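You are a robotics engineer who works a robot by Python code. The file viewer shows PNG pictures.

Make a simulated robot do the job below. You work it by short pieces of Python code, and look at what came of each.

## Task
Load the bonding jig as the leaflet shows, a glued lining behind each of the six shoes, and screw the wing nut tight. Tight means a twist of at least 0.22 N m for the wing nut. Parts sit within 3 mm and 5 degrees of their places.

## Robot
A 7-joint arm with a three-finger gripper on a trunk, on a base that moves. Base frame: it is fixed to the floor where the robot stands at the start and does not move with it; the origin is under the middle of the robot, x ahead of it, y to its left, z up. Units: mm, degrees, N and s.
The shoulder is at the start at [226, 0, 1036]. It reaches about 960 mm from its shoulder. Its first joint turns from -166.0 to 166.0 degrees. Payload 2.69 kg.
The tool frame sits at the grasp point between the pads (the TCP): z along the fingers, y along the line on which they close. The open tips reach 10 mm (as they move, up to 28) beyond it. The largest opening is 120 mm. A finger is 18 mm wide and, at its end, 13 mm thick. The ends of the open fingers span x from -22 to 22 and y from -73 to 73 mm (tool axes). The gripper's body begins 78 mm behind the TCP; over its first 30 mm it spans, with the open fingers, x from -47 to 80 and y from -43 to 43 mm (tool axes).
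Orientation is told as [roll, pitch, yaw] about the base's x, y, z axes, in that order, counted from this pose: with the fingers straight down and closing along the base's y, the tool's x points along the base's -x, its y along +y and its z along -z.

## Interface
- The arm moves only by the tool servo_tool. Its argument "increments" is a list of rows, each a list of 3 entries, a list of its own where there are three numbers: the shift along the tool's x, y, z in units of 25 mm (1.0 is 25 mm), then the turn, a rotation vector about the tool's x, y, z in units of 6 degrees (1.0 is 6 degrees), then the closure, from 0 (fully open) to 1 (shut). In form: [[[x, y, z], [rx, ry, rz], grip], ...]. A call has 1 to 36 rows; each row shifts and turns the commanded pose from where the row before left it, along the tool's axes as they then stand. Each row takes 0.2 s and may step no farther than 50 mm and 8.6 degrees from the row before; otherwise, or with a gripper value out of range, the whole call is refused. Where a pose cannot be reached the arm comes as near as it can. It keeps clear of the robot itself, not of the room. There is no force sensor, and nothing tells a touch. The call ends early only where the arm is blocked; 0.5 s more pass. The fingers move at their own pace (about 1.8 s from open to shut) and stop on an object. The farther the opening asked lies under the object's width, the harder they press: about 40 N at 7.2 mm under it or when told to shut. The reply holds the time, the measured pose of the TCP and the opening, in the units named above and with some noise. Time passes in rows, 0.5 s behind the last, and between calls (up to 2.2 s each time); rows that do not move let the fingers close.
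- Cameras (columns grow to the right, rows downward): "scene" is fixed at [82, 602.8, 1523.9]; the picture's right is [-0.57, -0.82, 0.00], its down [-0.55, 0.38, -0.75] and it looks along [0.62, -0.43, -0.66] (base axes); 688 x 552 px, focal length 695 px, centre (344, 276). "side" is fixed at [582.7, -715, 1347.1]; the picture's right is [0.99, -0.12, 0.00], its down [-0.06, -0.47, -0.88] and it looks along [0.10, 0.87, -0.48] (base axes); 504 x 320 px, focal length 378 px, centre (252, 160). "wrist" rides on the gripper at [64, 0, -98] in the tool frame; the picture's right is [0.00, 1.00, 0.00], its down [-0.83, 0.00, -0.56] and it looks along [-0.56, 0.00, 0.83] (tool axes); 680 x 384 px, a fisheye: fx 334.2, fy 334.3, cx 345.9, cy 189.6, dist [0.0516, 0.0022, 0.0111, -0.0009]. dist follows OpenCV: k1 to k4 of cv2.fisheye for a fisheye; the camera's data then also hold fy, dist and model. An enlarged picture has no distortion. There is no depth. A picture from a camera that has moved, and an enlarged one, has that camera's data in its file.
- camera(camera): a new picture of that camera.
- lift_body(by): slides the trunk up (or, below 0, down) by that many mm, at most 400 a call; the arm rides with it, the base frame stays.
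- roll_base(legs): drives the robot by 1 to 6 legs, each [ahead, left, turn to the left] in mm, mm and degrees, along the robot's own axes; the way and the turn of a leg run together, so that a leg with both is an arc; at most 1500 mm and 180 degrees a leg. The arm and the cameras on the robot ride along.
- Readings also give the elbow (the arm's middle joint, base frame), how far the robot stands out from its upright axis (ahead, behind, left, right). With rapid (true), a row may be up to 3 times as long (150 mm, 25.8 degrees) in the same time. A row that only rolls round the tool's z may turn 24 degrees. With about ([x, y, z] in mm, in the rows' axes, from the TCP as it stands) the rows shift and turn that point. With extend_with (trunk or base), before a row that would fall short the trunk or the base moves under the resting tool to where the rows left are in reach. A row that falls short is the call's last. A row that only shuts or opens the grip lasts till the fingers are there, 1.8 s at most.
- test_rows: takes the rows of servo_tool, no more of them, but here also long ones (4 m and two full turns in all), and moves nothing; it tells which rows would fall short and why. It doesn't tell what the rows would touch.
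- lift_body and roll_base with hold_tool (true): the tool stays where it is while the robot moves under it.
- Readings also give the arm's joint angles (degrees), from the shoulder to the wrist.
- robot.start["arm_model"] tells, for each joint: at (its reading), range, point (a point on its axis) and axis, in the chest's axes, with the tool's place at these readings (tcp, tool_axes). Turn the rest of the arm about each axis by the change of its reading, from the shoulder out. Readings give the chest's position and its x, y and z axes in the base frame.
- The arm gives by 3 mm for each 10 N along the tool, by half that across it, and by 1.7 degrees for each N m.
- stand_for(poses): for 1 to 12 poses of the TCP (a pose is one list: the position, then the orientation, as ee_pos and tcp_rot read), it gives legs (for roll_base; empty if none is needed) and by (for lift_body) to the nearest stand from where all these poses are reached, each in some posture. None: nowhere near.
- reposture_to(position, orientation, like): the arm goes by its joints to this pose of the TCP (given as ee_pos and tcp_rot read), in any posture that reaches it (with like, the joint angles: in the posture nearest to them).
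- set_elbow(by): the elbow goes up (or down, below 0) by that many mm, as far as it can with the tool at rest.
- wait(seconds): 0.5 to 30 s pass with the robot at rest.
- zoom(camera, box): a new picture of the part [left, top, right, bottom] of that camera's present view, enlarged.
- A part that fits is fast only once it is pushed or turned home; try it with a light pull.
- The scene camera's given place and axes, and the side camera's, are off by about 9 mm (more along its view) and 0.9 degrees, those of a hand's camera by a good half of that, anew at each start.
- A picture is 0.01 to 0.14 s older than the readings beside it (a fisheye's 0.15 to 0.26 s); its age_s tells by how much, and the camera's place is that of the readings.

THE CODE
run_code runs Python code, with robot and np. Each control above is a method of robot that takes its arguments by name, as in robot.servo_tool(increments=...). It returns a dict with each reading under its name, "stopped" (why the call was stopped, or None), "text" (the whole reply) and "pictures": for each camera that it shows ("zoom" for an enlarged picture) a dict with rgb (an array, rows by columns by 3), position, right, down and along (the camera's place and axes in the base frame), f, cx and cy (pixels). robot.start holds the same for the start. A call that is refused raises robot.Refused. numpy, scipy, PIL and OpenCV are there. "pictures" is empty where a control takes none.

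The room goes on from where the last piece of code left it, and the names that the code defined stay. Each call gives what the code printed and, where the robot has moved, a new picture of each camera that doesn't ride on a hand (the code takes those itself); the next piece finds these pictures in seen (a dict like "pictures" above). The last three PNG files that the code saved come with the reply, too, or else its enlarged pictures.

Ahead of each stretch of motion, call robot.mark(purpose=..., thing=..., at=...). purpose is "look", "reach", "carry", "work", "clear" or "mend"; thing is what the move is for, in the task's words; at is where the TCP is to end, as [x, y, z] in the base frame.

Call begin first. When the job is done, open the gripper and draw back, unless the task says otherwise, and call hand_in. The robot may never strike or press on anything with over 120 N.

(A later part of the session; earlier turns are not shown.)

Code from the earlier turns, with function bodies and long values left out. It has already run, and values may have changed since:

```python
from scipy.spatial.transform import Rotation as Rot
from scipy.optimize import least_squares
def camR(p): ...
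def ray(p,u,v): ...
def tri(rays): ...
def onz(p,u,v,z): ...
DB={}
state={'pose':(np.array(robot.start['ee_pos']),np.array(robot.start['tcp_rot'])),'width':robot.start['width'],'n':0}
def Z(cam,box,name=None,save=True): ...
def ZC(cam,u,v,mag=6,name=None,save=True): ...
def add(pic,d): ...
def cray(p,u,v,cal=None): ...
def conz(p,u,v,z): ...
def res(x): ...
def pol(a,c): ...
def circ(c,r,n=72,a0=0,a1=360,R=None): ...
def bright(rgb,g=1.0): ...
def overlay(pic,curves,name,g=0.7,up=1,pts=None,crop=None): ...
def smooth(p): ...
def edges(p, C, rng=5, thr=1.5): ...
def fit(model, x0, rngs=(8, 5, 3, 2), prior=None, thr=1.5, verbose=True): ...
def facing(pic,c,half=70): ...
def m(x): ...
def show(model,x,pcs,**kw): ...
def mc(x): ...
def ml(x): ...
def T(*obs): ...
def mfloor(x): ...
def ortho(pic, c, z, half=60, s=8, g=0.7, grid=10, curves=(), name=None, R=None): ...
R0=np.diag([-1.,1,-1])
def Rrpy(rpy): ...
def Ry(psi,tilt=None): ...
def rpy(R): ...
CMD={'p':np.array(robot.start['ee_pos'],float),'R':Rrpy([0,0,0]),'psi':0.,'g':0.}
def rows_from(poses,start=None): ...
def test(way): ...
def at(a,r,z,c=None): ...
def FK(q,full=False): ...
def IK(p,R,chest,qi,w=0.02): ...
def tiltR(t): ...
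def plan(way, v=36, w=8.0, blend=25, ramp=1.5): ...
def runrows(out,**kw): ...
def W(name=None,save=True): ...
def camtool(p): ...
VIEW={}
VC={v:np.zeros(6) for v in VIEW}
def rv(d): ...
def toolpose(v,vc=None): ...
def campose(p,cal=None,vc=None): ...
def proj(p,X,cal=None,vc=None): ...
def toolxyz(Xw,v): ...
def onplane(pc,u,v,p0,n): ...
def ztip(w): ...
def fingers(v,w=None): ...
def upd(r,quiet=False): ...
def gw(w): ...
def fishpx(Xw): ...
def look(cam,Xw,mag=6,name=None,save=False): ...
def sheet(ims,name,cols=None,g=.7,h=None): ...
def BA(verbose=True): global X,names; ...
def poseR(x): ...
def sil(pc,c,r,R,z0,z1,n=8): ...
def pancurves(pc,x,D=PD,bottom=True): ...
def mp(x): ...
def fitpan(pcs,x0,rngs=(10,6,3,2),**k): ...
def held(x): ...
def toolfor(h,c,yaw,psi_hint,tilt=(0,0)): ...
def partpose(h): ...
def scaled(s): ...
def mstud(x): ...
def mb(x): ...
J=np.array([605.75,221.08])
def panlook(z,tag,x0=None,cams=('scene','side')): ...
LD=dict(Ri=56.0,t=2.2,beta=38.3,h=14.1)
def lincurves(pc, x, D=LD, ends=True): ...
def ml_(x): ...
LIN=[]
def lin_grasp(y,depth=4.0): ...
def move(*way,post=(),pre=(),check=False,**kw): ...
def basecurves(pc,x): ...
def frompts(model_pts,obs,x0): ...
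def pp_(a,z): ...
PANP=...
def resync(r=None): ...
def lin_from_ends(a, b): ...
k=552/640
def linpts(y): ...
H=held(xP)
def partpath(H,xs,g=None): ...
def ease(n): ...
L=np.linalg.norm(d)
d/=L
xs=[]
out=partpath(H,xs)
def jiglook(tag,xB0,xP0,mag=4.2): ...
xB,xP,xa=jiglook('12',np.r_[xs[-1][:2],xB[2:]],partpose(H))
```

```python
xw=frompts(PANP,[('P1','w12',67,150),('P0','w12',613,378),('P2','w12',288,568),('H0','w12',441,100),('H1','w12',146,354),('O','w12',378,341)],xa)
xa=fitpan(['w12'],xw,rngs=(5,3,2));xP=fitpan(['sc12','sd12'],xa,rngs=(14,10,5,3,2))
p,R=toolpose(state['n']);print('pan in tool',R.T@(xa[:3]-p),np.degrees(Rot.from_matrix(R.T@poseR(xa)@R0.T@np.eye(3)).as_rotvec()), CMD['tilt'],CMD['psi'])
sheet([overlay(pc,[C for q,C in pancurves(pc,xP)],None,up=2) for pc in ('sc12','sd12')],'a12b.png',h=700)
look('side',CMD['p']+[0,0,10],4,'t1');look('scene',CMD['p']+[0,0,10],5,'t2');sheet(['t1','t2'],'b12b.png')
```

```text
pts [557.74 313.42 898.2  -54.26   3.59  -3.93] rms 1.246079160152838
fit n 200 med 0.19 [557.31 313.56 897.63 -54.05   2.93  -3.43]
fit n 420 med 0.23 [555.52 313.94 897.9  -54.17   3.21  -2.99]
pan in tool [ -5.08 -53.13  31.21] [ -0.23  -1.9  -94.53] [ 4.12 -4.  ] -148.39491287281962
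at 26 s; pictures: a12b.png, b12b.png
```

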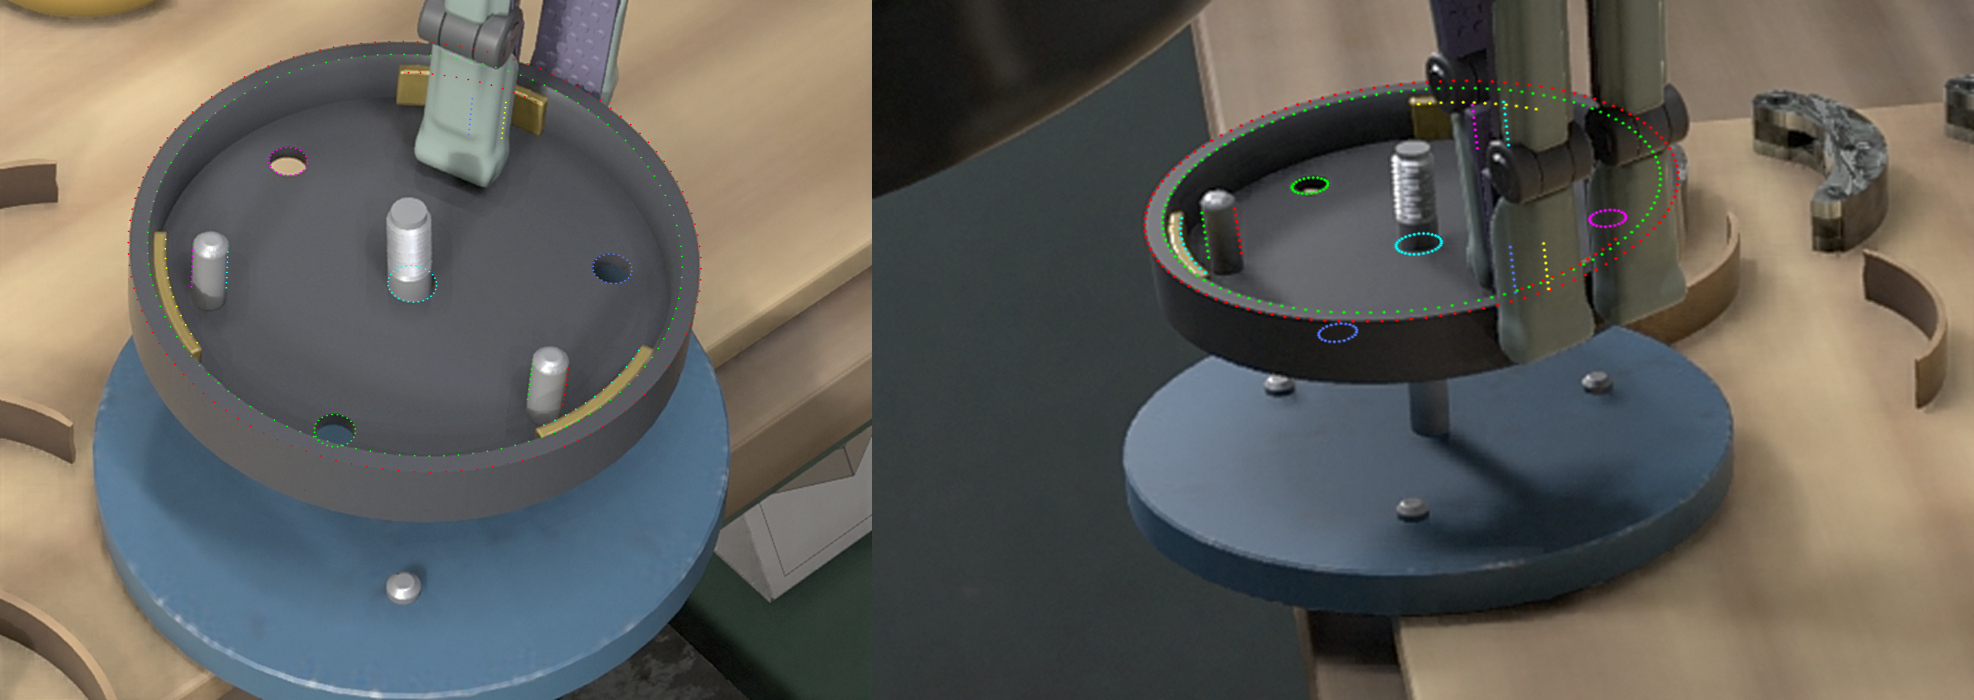

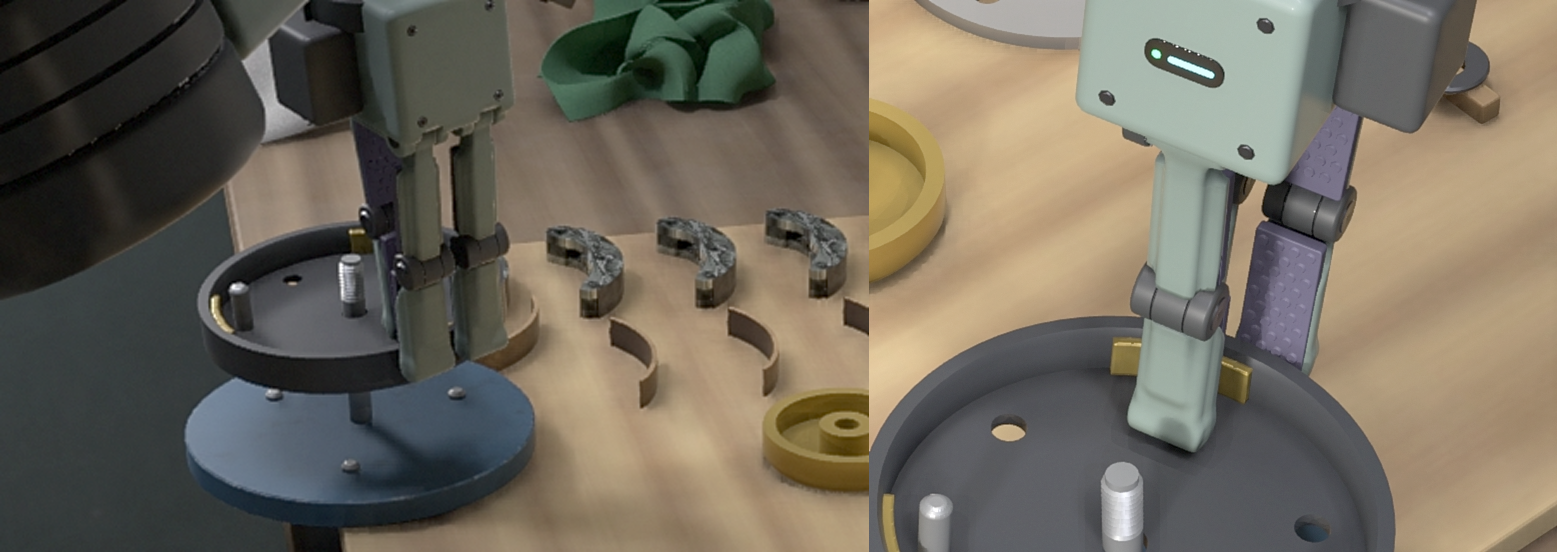

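```python
# keep the present drag offset: hold the pan's pose relative to the commanded tool
H=held(xP)
xs=[]
for i,e in enumerate(ease(14)):
    lv=min(1,(i+1)/5)
    xs.append(np.r_[xP[:2]+(J+[0.3,-0.5]-xP[:2])*e,xP[2]-4*lv,xP[3],xP[4:6]*(1-lv)])
out=partpath(H,xs);print(out[-1])
runrows(out)
xB,xP,xa=jiglook('13',np.r_[J,xB[2:]],partpose(H))
```

```text
(array([ 641.81,  173.56,  920.86, -148.39,    0.92,   -1.01]), 0.9166666666666666)
v 13 t 28.7 pos [638.45 177.71 926.14] w 21.7 | cam-cmd [-3.36  4.15  5.28] [ 0.67  1.04 -0.35] ee-cmd [-4.31  3.44  5.54] | q [ 61. 105. -77. 124. -70.  91.  34.] 
fit n 100 med 0.37 [607.3  221.71 895.95 -54.83  -1.08  -0.13]
fit n 394 med 0.33 [605.91 221.52 897.34 -55.24   1.24   1.04]
fit n 190 med 0.29 [605.84 222.36 845.54  25.05  -0.07  -0.11]
at 29 s; pictures: scene, side, a13.png, b13.png
```

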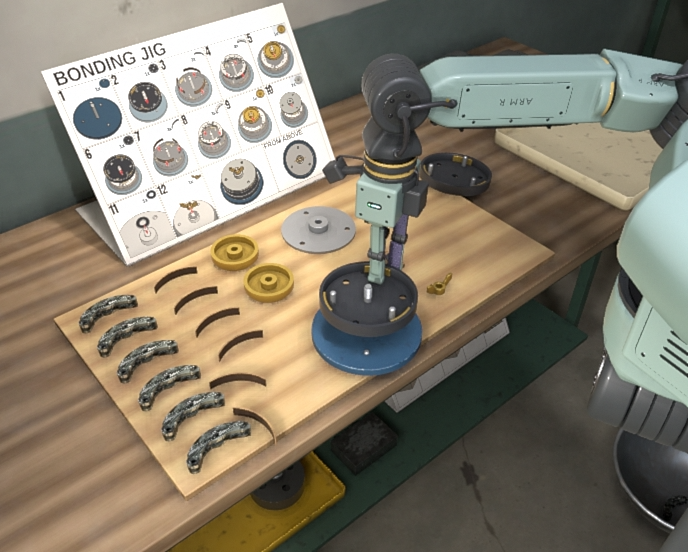

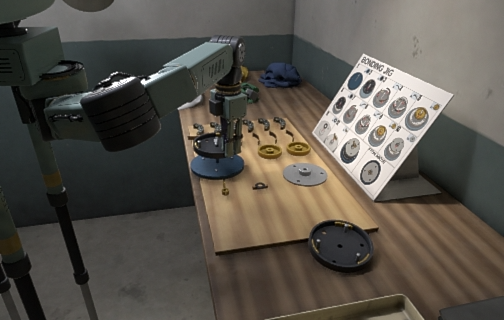

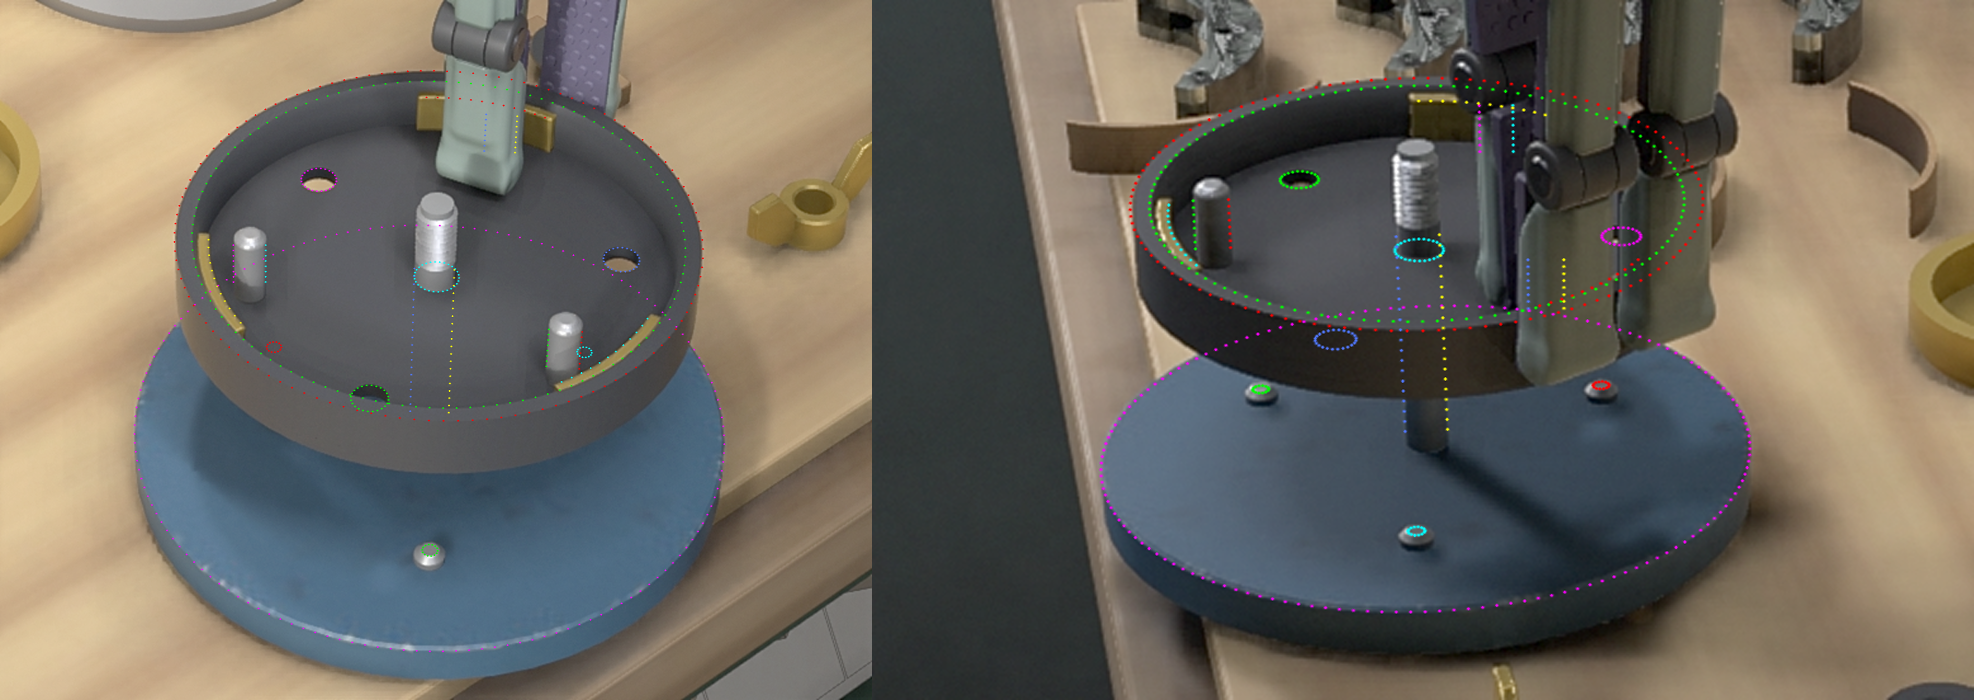

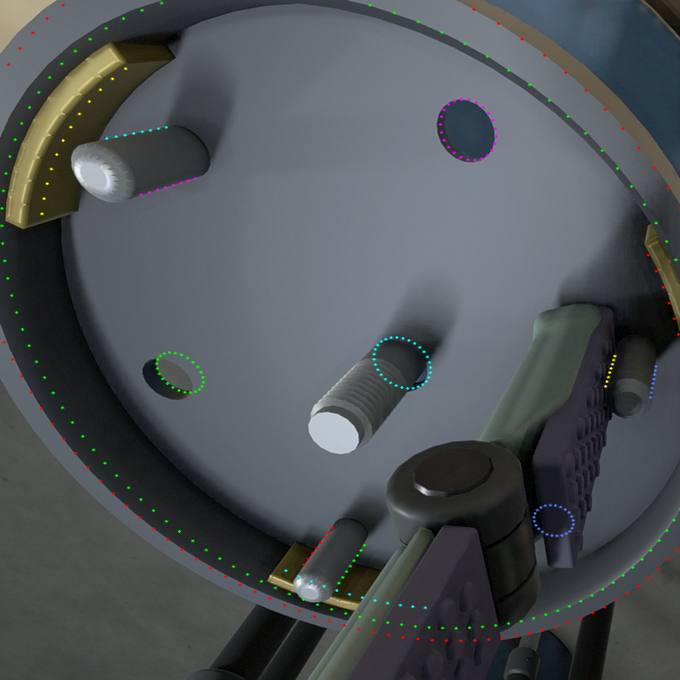

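```python
J=xB[:2].copy()
CMDp0=CMD['p'].copy()
# pan relative to the relaxed command
CMD['p']=CMDp0+[-2.9,3.2,3.5];H=held(np.r_[J+[0,-0.2],897.3,xP[3],0.3,0.3]);CMD['p']=CMDp0
xs=[np.r_[J,897.3,xP[3]+(-35-xP[3])*e,0,0] for e in np.r_[0,ease(5)]]
runrows(partpath(H,xs))
xB,xP,xa=jiglook('14',np.r_[J,xB[2:]],partpose(H))
```

```text
v 14 t 30.2 pos [651.58 191.02 927.08] w 21.7 | cam-cmd [-0.81 -0.27  2.31] [-0.07  0.74 -0.43] ee-cmd [-2.89 -1.9   2.43] | q [ 57. 103. -76. 121. -72.  93.  15.] 
fit n 196 med 0.17 [608.37 222.61 896.33 -36.09   0.05  -0.77]
fit n 451 med 0.34 [606.42 222.06 897.33 -36.55   0.22  -0.56]
fit n 185 med 0.2 [605.85 222.28 845.56  25.35  -0.04  -0.12]
at 30 s; pictures: scene, side, a14.png, b14.png
```

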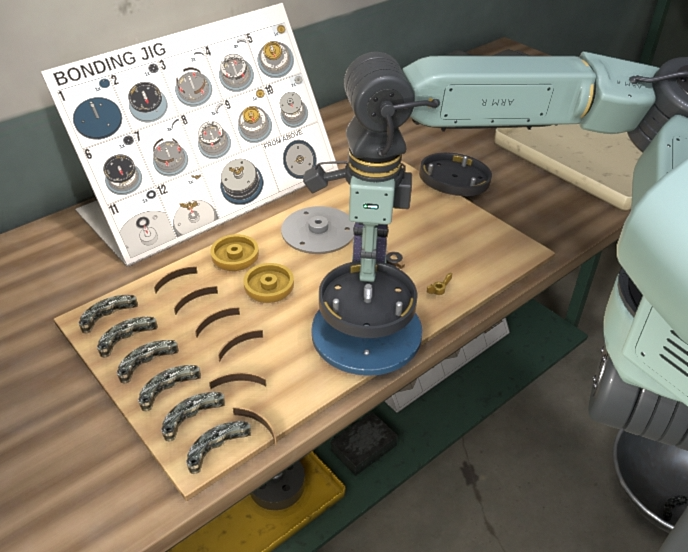

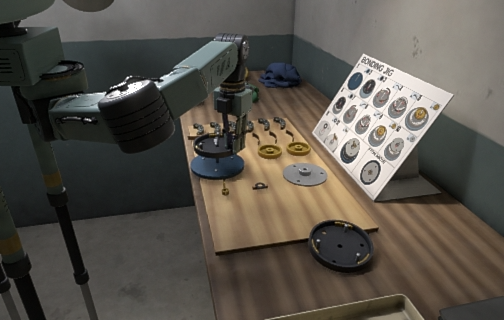

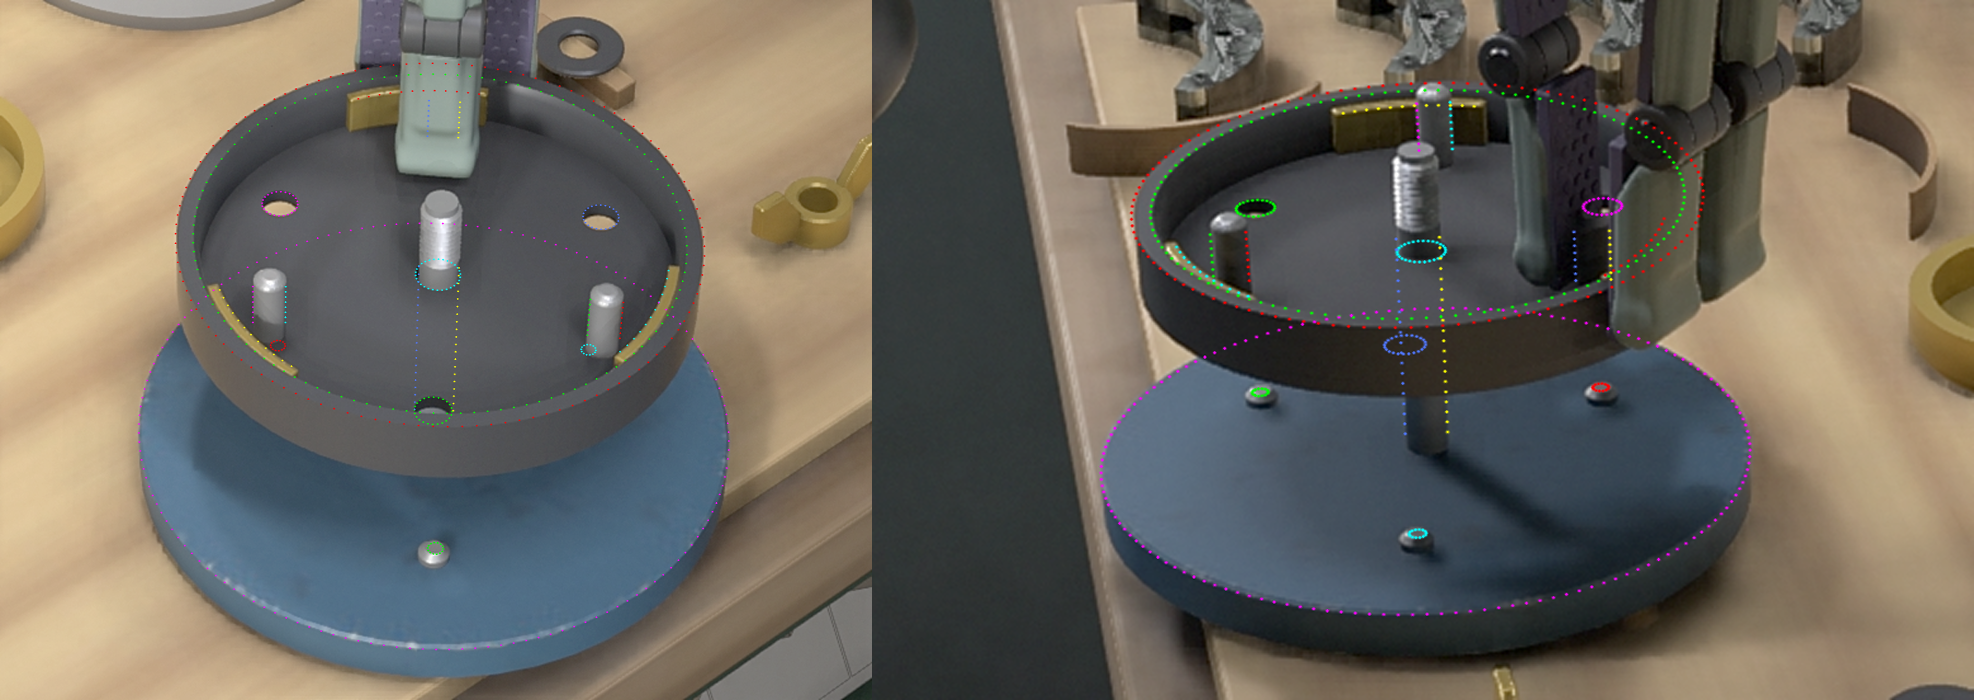

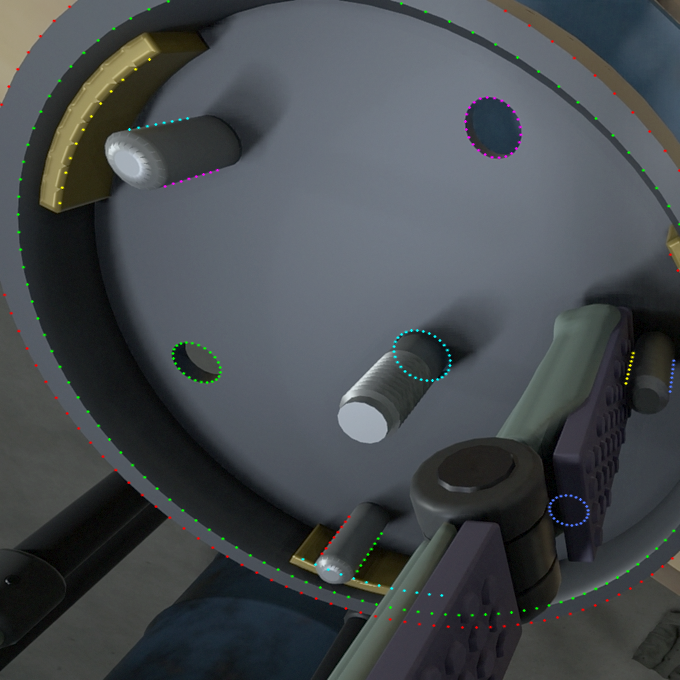

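```python
J=xB[:2].copy();H=held(xP)
t=toolfor(H,[J[0]-0.2,J[1],890],-34.5,-128)
move(dict(t,b=3,v=8),dict(dp=[0,0,-30],v=12,b=3),dict(dp=[0,0,-10],v=4))
xB,xP,xa=jiglook('15',np.r_[J,xB[2:]],partpose(H)+[1.5,0,0,0,0,0])
```

```text
v 15 t 32.0 pos [651.3  192.03 879.97] w 21.7 | cam-cmd [-1.66 -1.27  2.87] [-0.25  0.71 -0.24] ee-cmd [-2.86 -0.6   2.79] | q [ 56. 100. -82. 123. -77.  90.  14.] 
fit n 213 med 0.18 [606.69 221.78 849.58 -34.06  -0.73   0.26]
fit n 430 med 0.34 [605.91 222.1  850.32 -34.45  -0.04   0.21]
fit n 219 med 0.24 [605.91 222.29 845.5   24.72   0.02  -0.14]
at 32 s; pictures: scene, side, a15.png, b15.png
```

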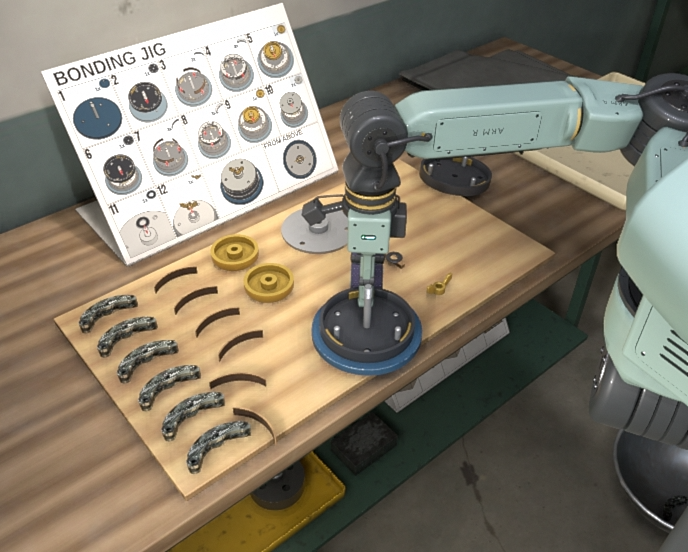

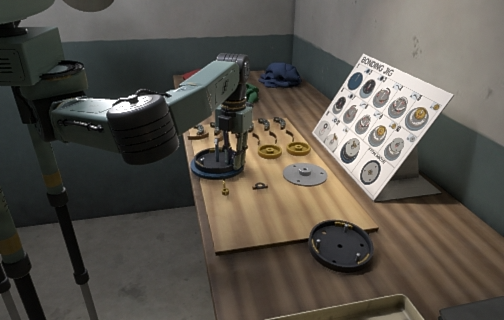

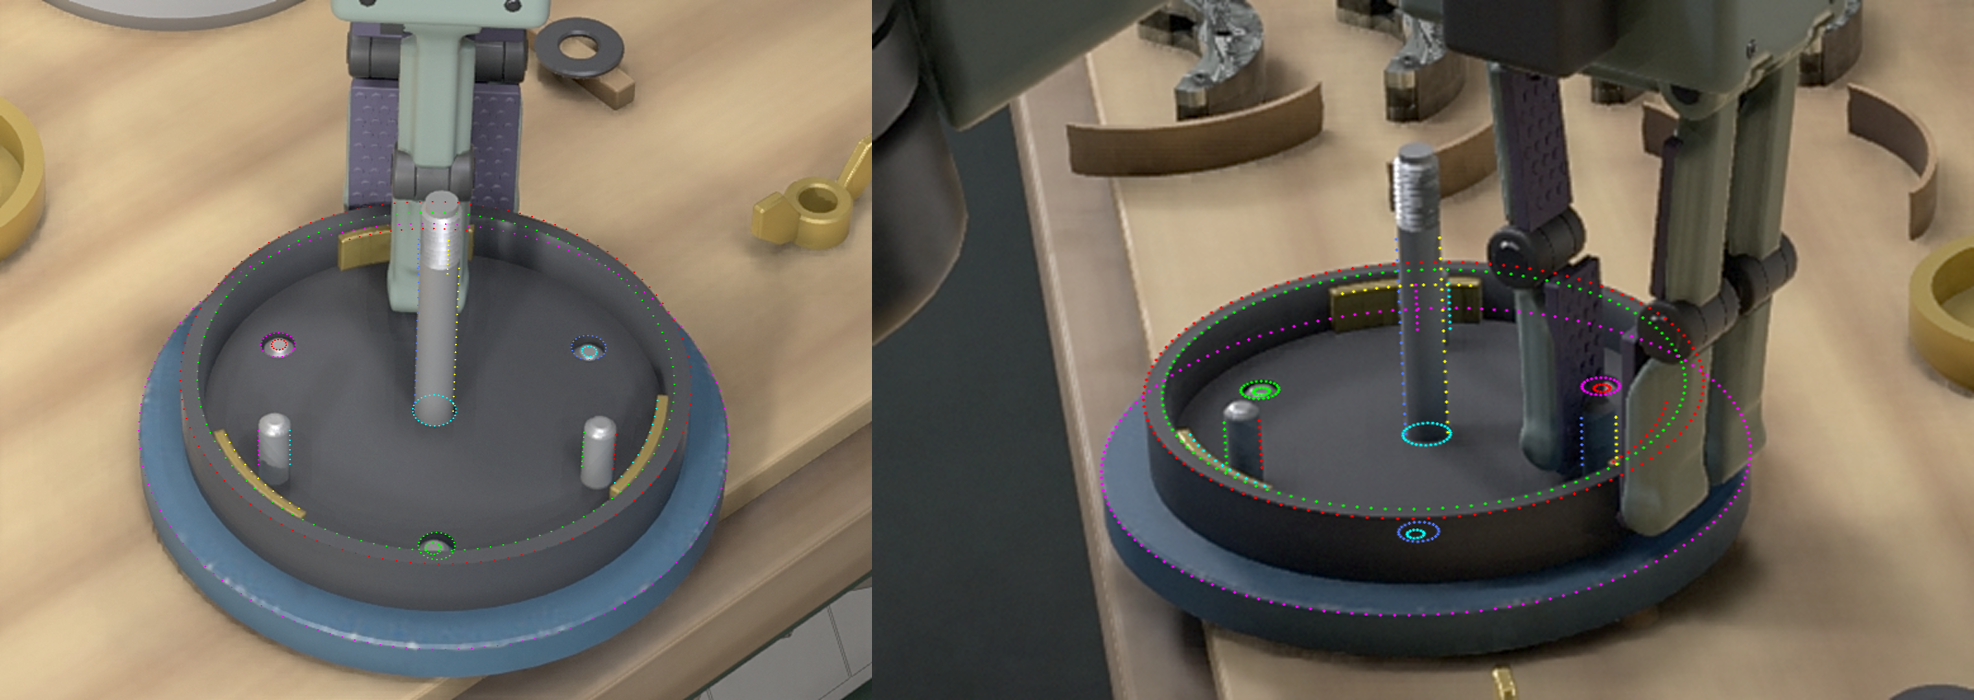

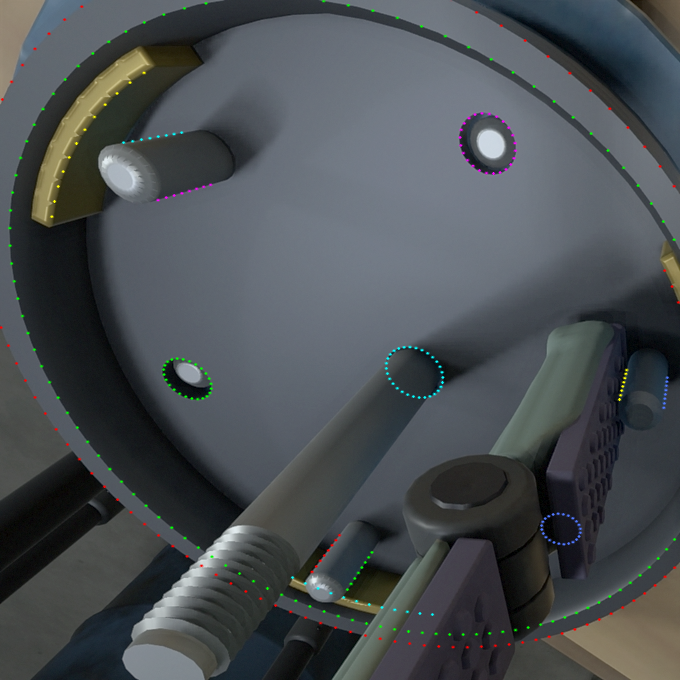

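```python
def release(w,n=2):
    move(pre=[gw(w)]*n)
    assert abs(state['width']-w)<1.5,('not open',state['width'])
robot.mark(purpose='clear',thing='first pan',at=[652.,193.,915.])
release(32,1)
move(dict(dp=[0,0,38],v=20))
assert state['width']>30
look('scene',np.r_[J,860],5,'sc17');look('side',np.r_[J,860],6,'sd17');look('wrist',np.r_[J,850],2.8,'w17')
PAN=fitpan(['sc17','sd17'],xP,rngs=(5,3,2));xa=fitpan(['w17'],PAN,rngs=(16,10,5,3,2))
sheet([overlay(pc,[C for q,C in pancurves(pc,PAN)],None,up=2) for pc in ('sc17','sd17')],'a17.png',h=600)
```

```text
v 16 t 32.8 pos [652.18 192.66 878.83] w 32.1 | cam-cmd [-0.78 -0.64  1.72] [-0.46  0.21 -0.21] ee-cmd [-2.06 -0.8   1.79] | q [ 56. 100. -82. 123. -77.  90.  14.] 
v 17 t 34.0 pos [650.87 191.34 916.78] w 32.1 | cam-cmd [-2.09 -1.96  1.67] [-0.48  0.26 -0.23] ee-cmd [-2.96 -1.3   3.29] | q [ 56. 103. -78. 122. -73.  93.  14.] 
fit n 475 med 0.25 [605.92 222.12 850.24 -34.37   0.09   0.16]
fit n 236 med 0.16 [607.48 221.46 850.75 -34.1   -0.15  -0.08]
at 34 s; pictures: scene, side, a17.png
```

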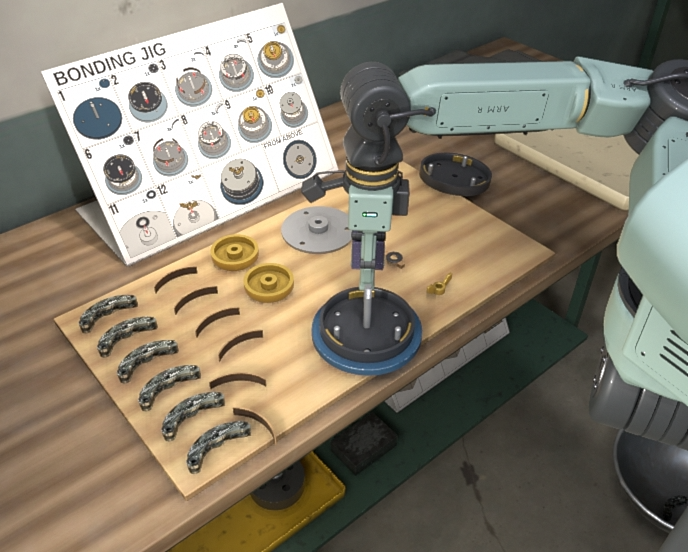

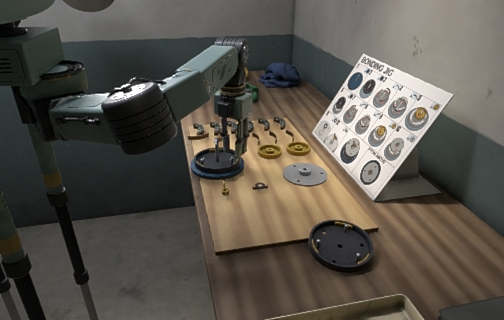

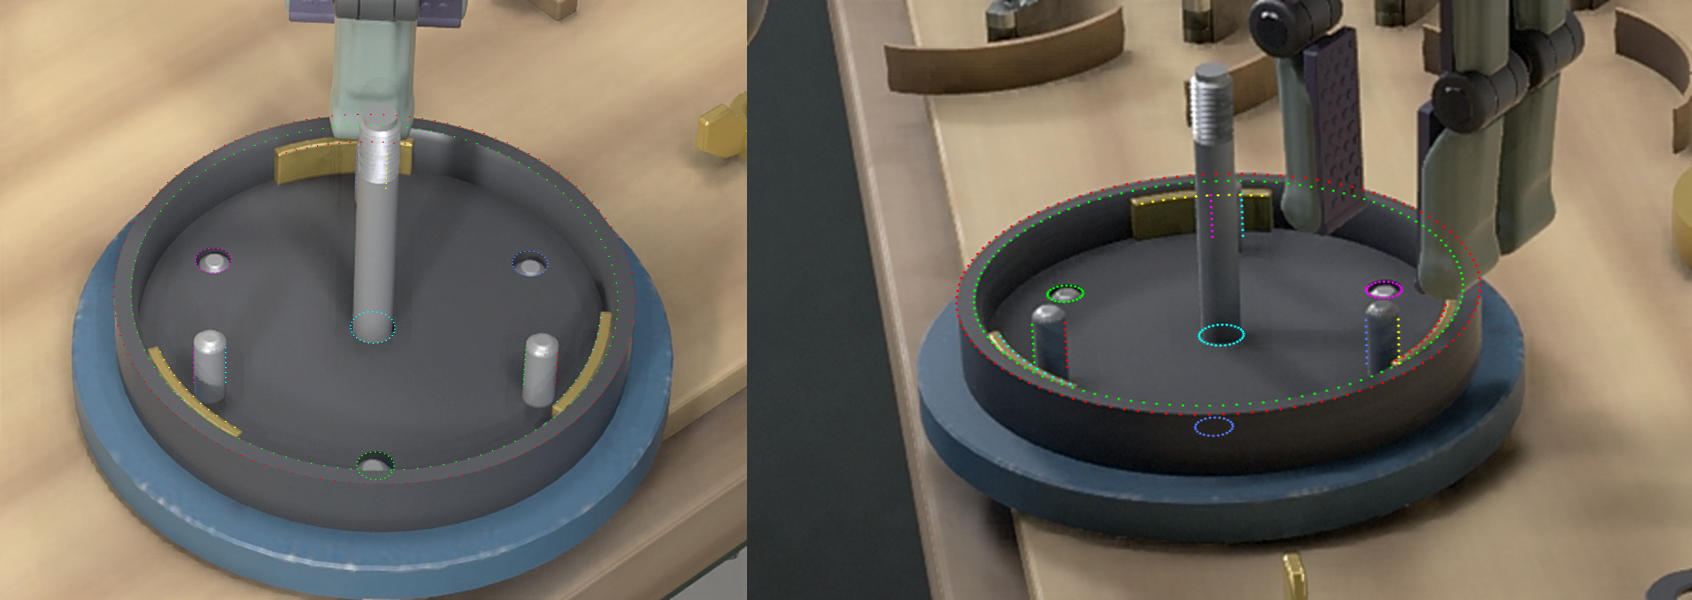

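```python
def shiftcmd(dp,dr=(0,0,0)):
    R=rv(dr)@CMD['R']
    s=least_squares(lambda y:np.degrees(Rot.from_matrix(Ry(y[0],tiltR(y[1:]))@R.T).as_rotvec()),[CMD['psi'],*CMD['tilt']])
    CMD.update(p=CMD['p']+dp,psi=float(s.x[0]),tilt=s.x[1:].copy(),R=Ry(s.x[0],tiltR(s.x[1:])))
shiftcmd([-2.9,-1.1,1.8],[-0.45,0.2,-0.3])
G,ps=lin_grasp(LIN[1])
robot.mark(purpose='reach',thing='first lining',at=list(map(float,G)))
move(dict(p=[676,235,924],b=35,g=gw(14)),dict(p=G+[12,-35,48],psi=ps,tilt=[0,0],b=30),dict(p=G+[0,0,22],b=8),dict(p=G+[0,0,10],v=8),check=True)
def linlook(y,tag,cams=('scene','side')):
    n=state['n'];look('wrist',np.array(y[:3])-[0,0,3],2.9,'w'+tag)
    ims=[]
    for c in cams: look(c,np.array(y[:3])+[0,0,8],6,c+tag)
linlook(LIN[1],'18');n=state['n']
overlay('w18',[C for q,C in lincurves('w18',LIN[1])]+fingers(n,state['width']),'b18.png')
sheet([overlay(pc,fingers((CMD['p'],CMD['R']),state['width']),None,up=2) for pc in ('scene18','side18')],'a18.png',h=700)
```

```text
v 18 t 36.3 pos [631.07 404.62 880.06] w 14.0 | cam-cmd [ 1.14 -0.88  0.97] [ 0.12  0.14 -0.03] ee-cmd [ 1.36 -0.5   1.31] | q [ 22. 104. -87. 111. -76.  88.  29.]
at 36 s; pictures: scene, side, b18.png, a18.png
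```

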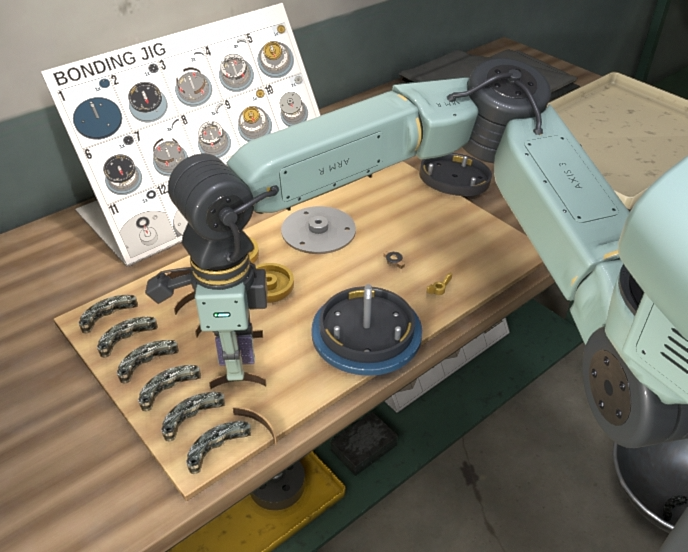

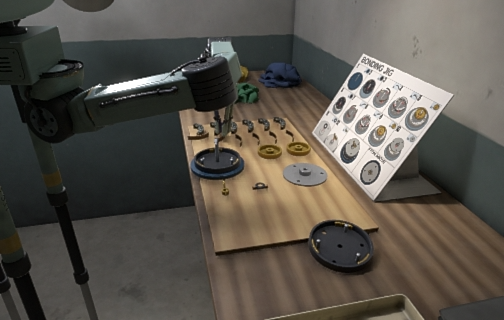

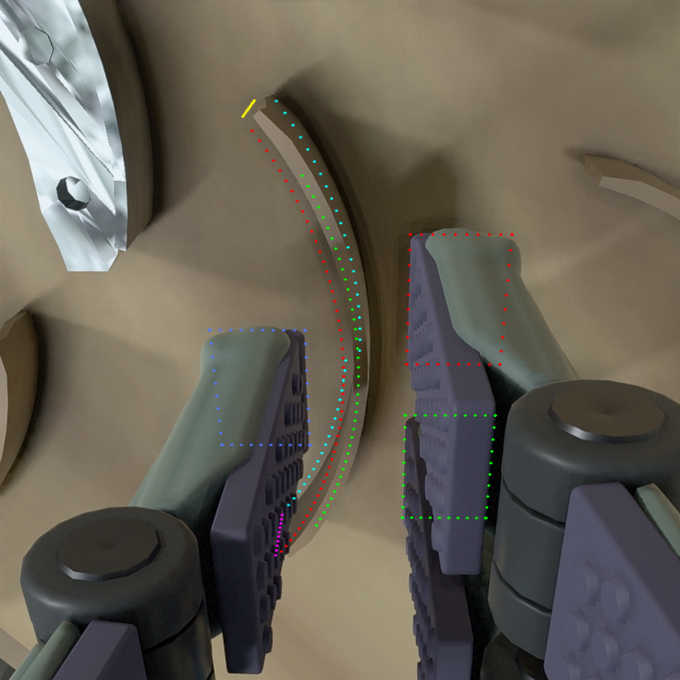

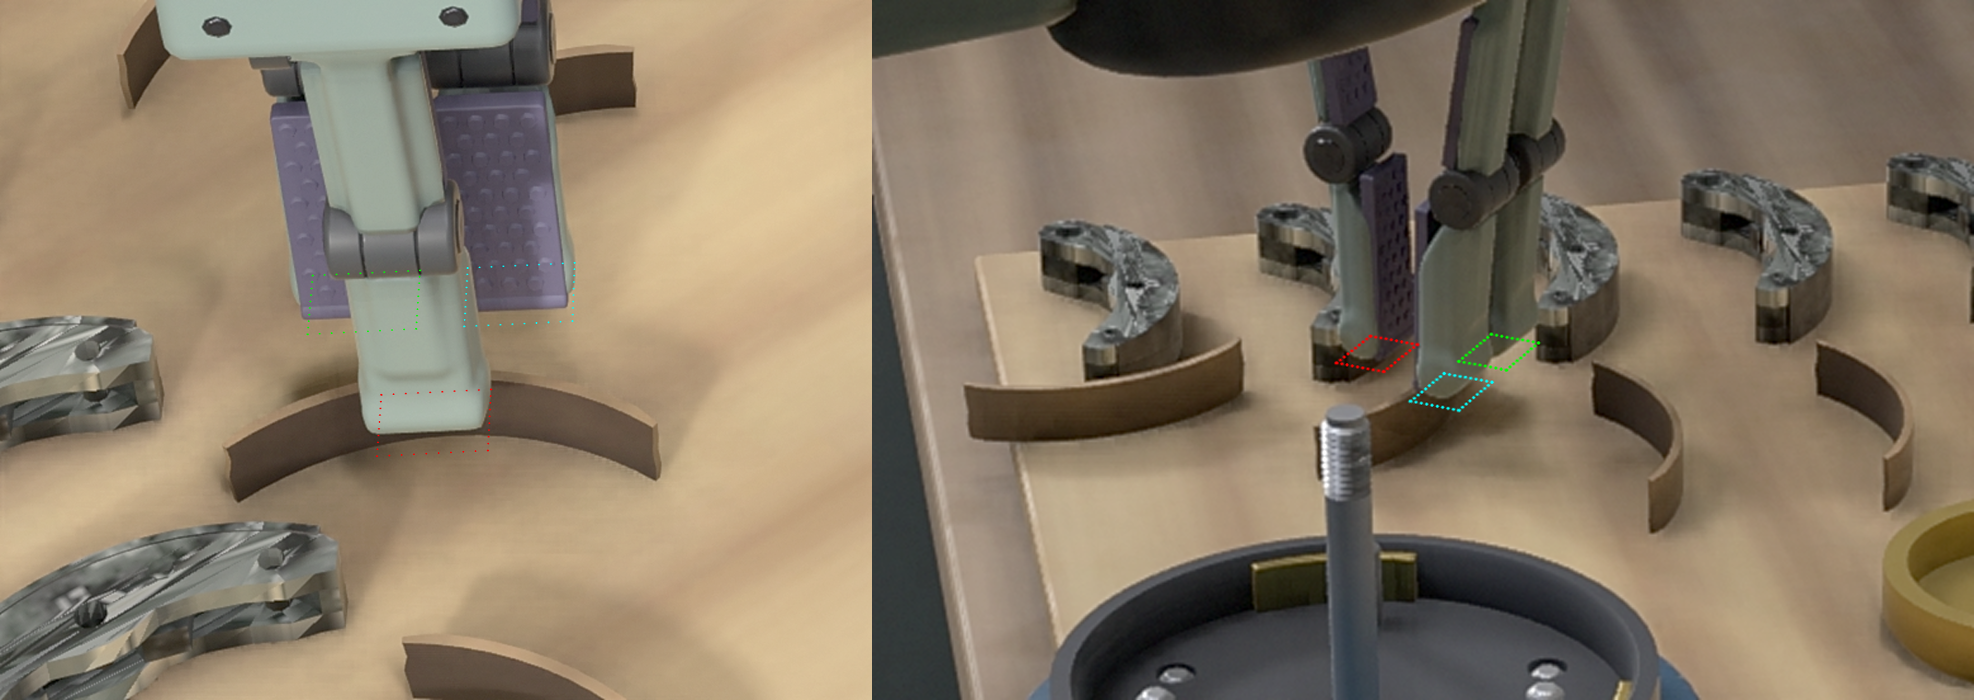

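```python
def localize(model,sig=(2,2,2,.2,.2,.3),rngs=(16,10,6,3,2),thr=1.5,v=None):
    # fit this view's tool pose so that known parts match in the wrist pictures
    v=v or state['n'];sig=np.array(sig,float)
    def m(x): VC[v]=x; return model()
    x=np.array(VC.get(v,np.zeros(6)))
    for rng in rngs:
        M=m(x);E=[edges(DB[pc],C,rng,thr) for pc,C in M]
        grp={}
        for (pc,C),e in zip(M,E):
            if len(e[0]): grp.setdefault(pc,[]).append((C[e[0]],e[1],e[2]))
        grp={pc:[np.concatenate(z) for z in zip(*L)] for pc,L in grp.items()}
        def f(x):
            VC[v]=x
            r=np.concatenate([((proj(DB[pc],g[0])-g[1])*g[2]).sum(1) for pc,g in grp.items()]);c=max(.5,rng/5)
            return np.r_[np.sign(r)*c*np.sqrt(np.log1p((r/c)**2)),x/sig*1.0]
        s=least_squares(f,x);x=s.x
    VC[v]=x;p,R=toolpose(v)
    print('loc n',len(s.fun)-6,'med',np.round(np.median(abs(s.fun[:-6])),2),'true-cam',x,'true-cmd',p-CMD['p'],np.degrees(Rot.from_matrix(R@CMD['R'].T).as_rotvec()))
    return p,R
look('wrist',LIN[2][:3],4,'w18b');look('wrist',LIN[0][:3],4,'w18c')
p,R=localize(lambda:lincurves('w18',LIN[1])+lincurves('w18b',LIN[2])+lincurves('w18c',LIN[0]))
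sheet([overlay(pc,[C for q,C in lincurves(pc,LIN[i])],None) for pc,i in (('w18c',0),('w18',1),('w18b',2))],'b18.png')
sheet([overlay(pc,fingers((p,R),state['width'])+[p+R@np.array([[xx,state['width']/2+1.6,ztip(state['width'])-1.6] for xx in (-21.5,21.5)]).T.T[k] for k in (0,1)],None,up=2) for pc in ('scene18','side18')],'a18.png',h=900)
```

```text
loc n 267 med 0.21 true-cam [-0.87  0.92  2.22 -0.11  0.19 -0.1 ] true-cmd [0.26 0.03 3.18] [ 0.01  0.33 -0.13]
at 36 s; pictures: none, as the robot has not moved
```

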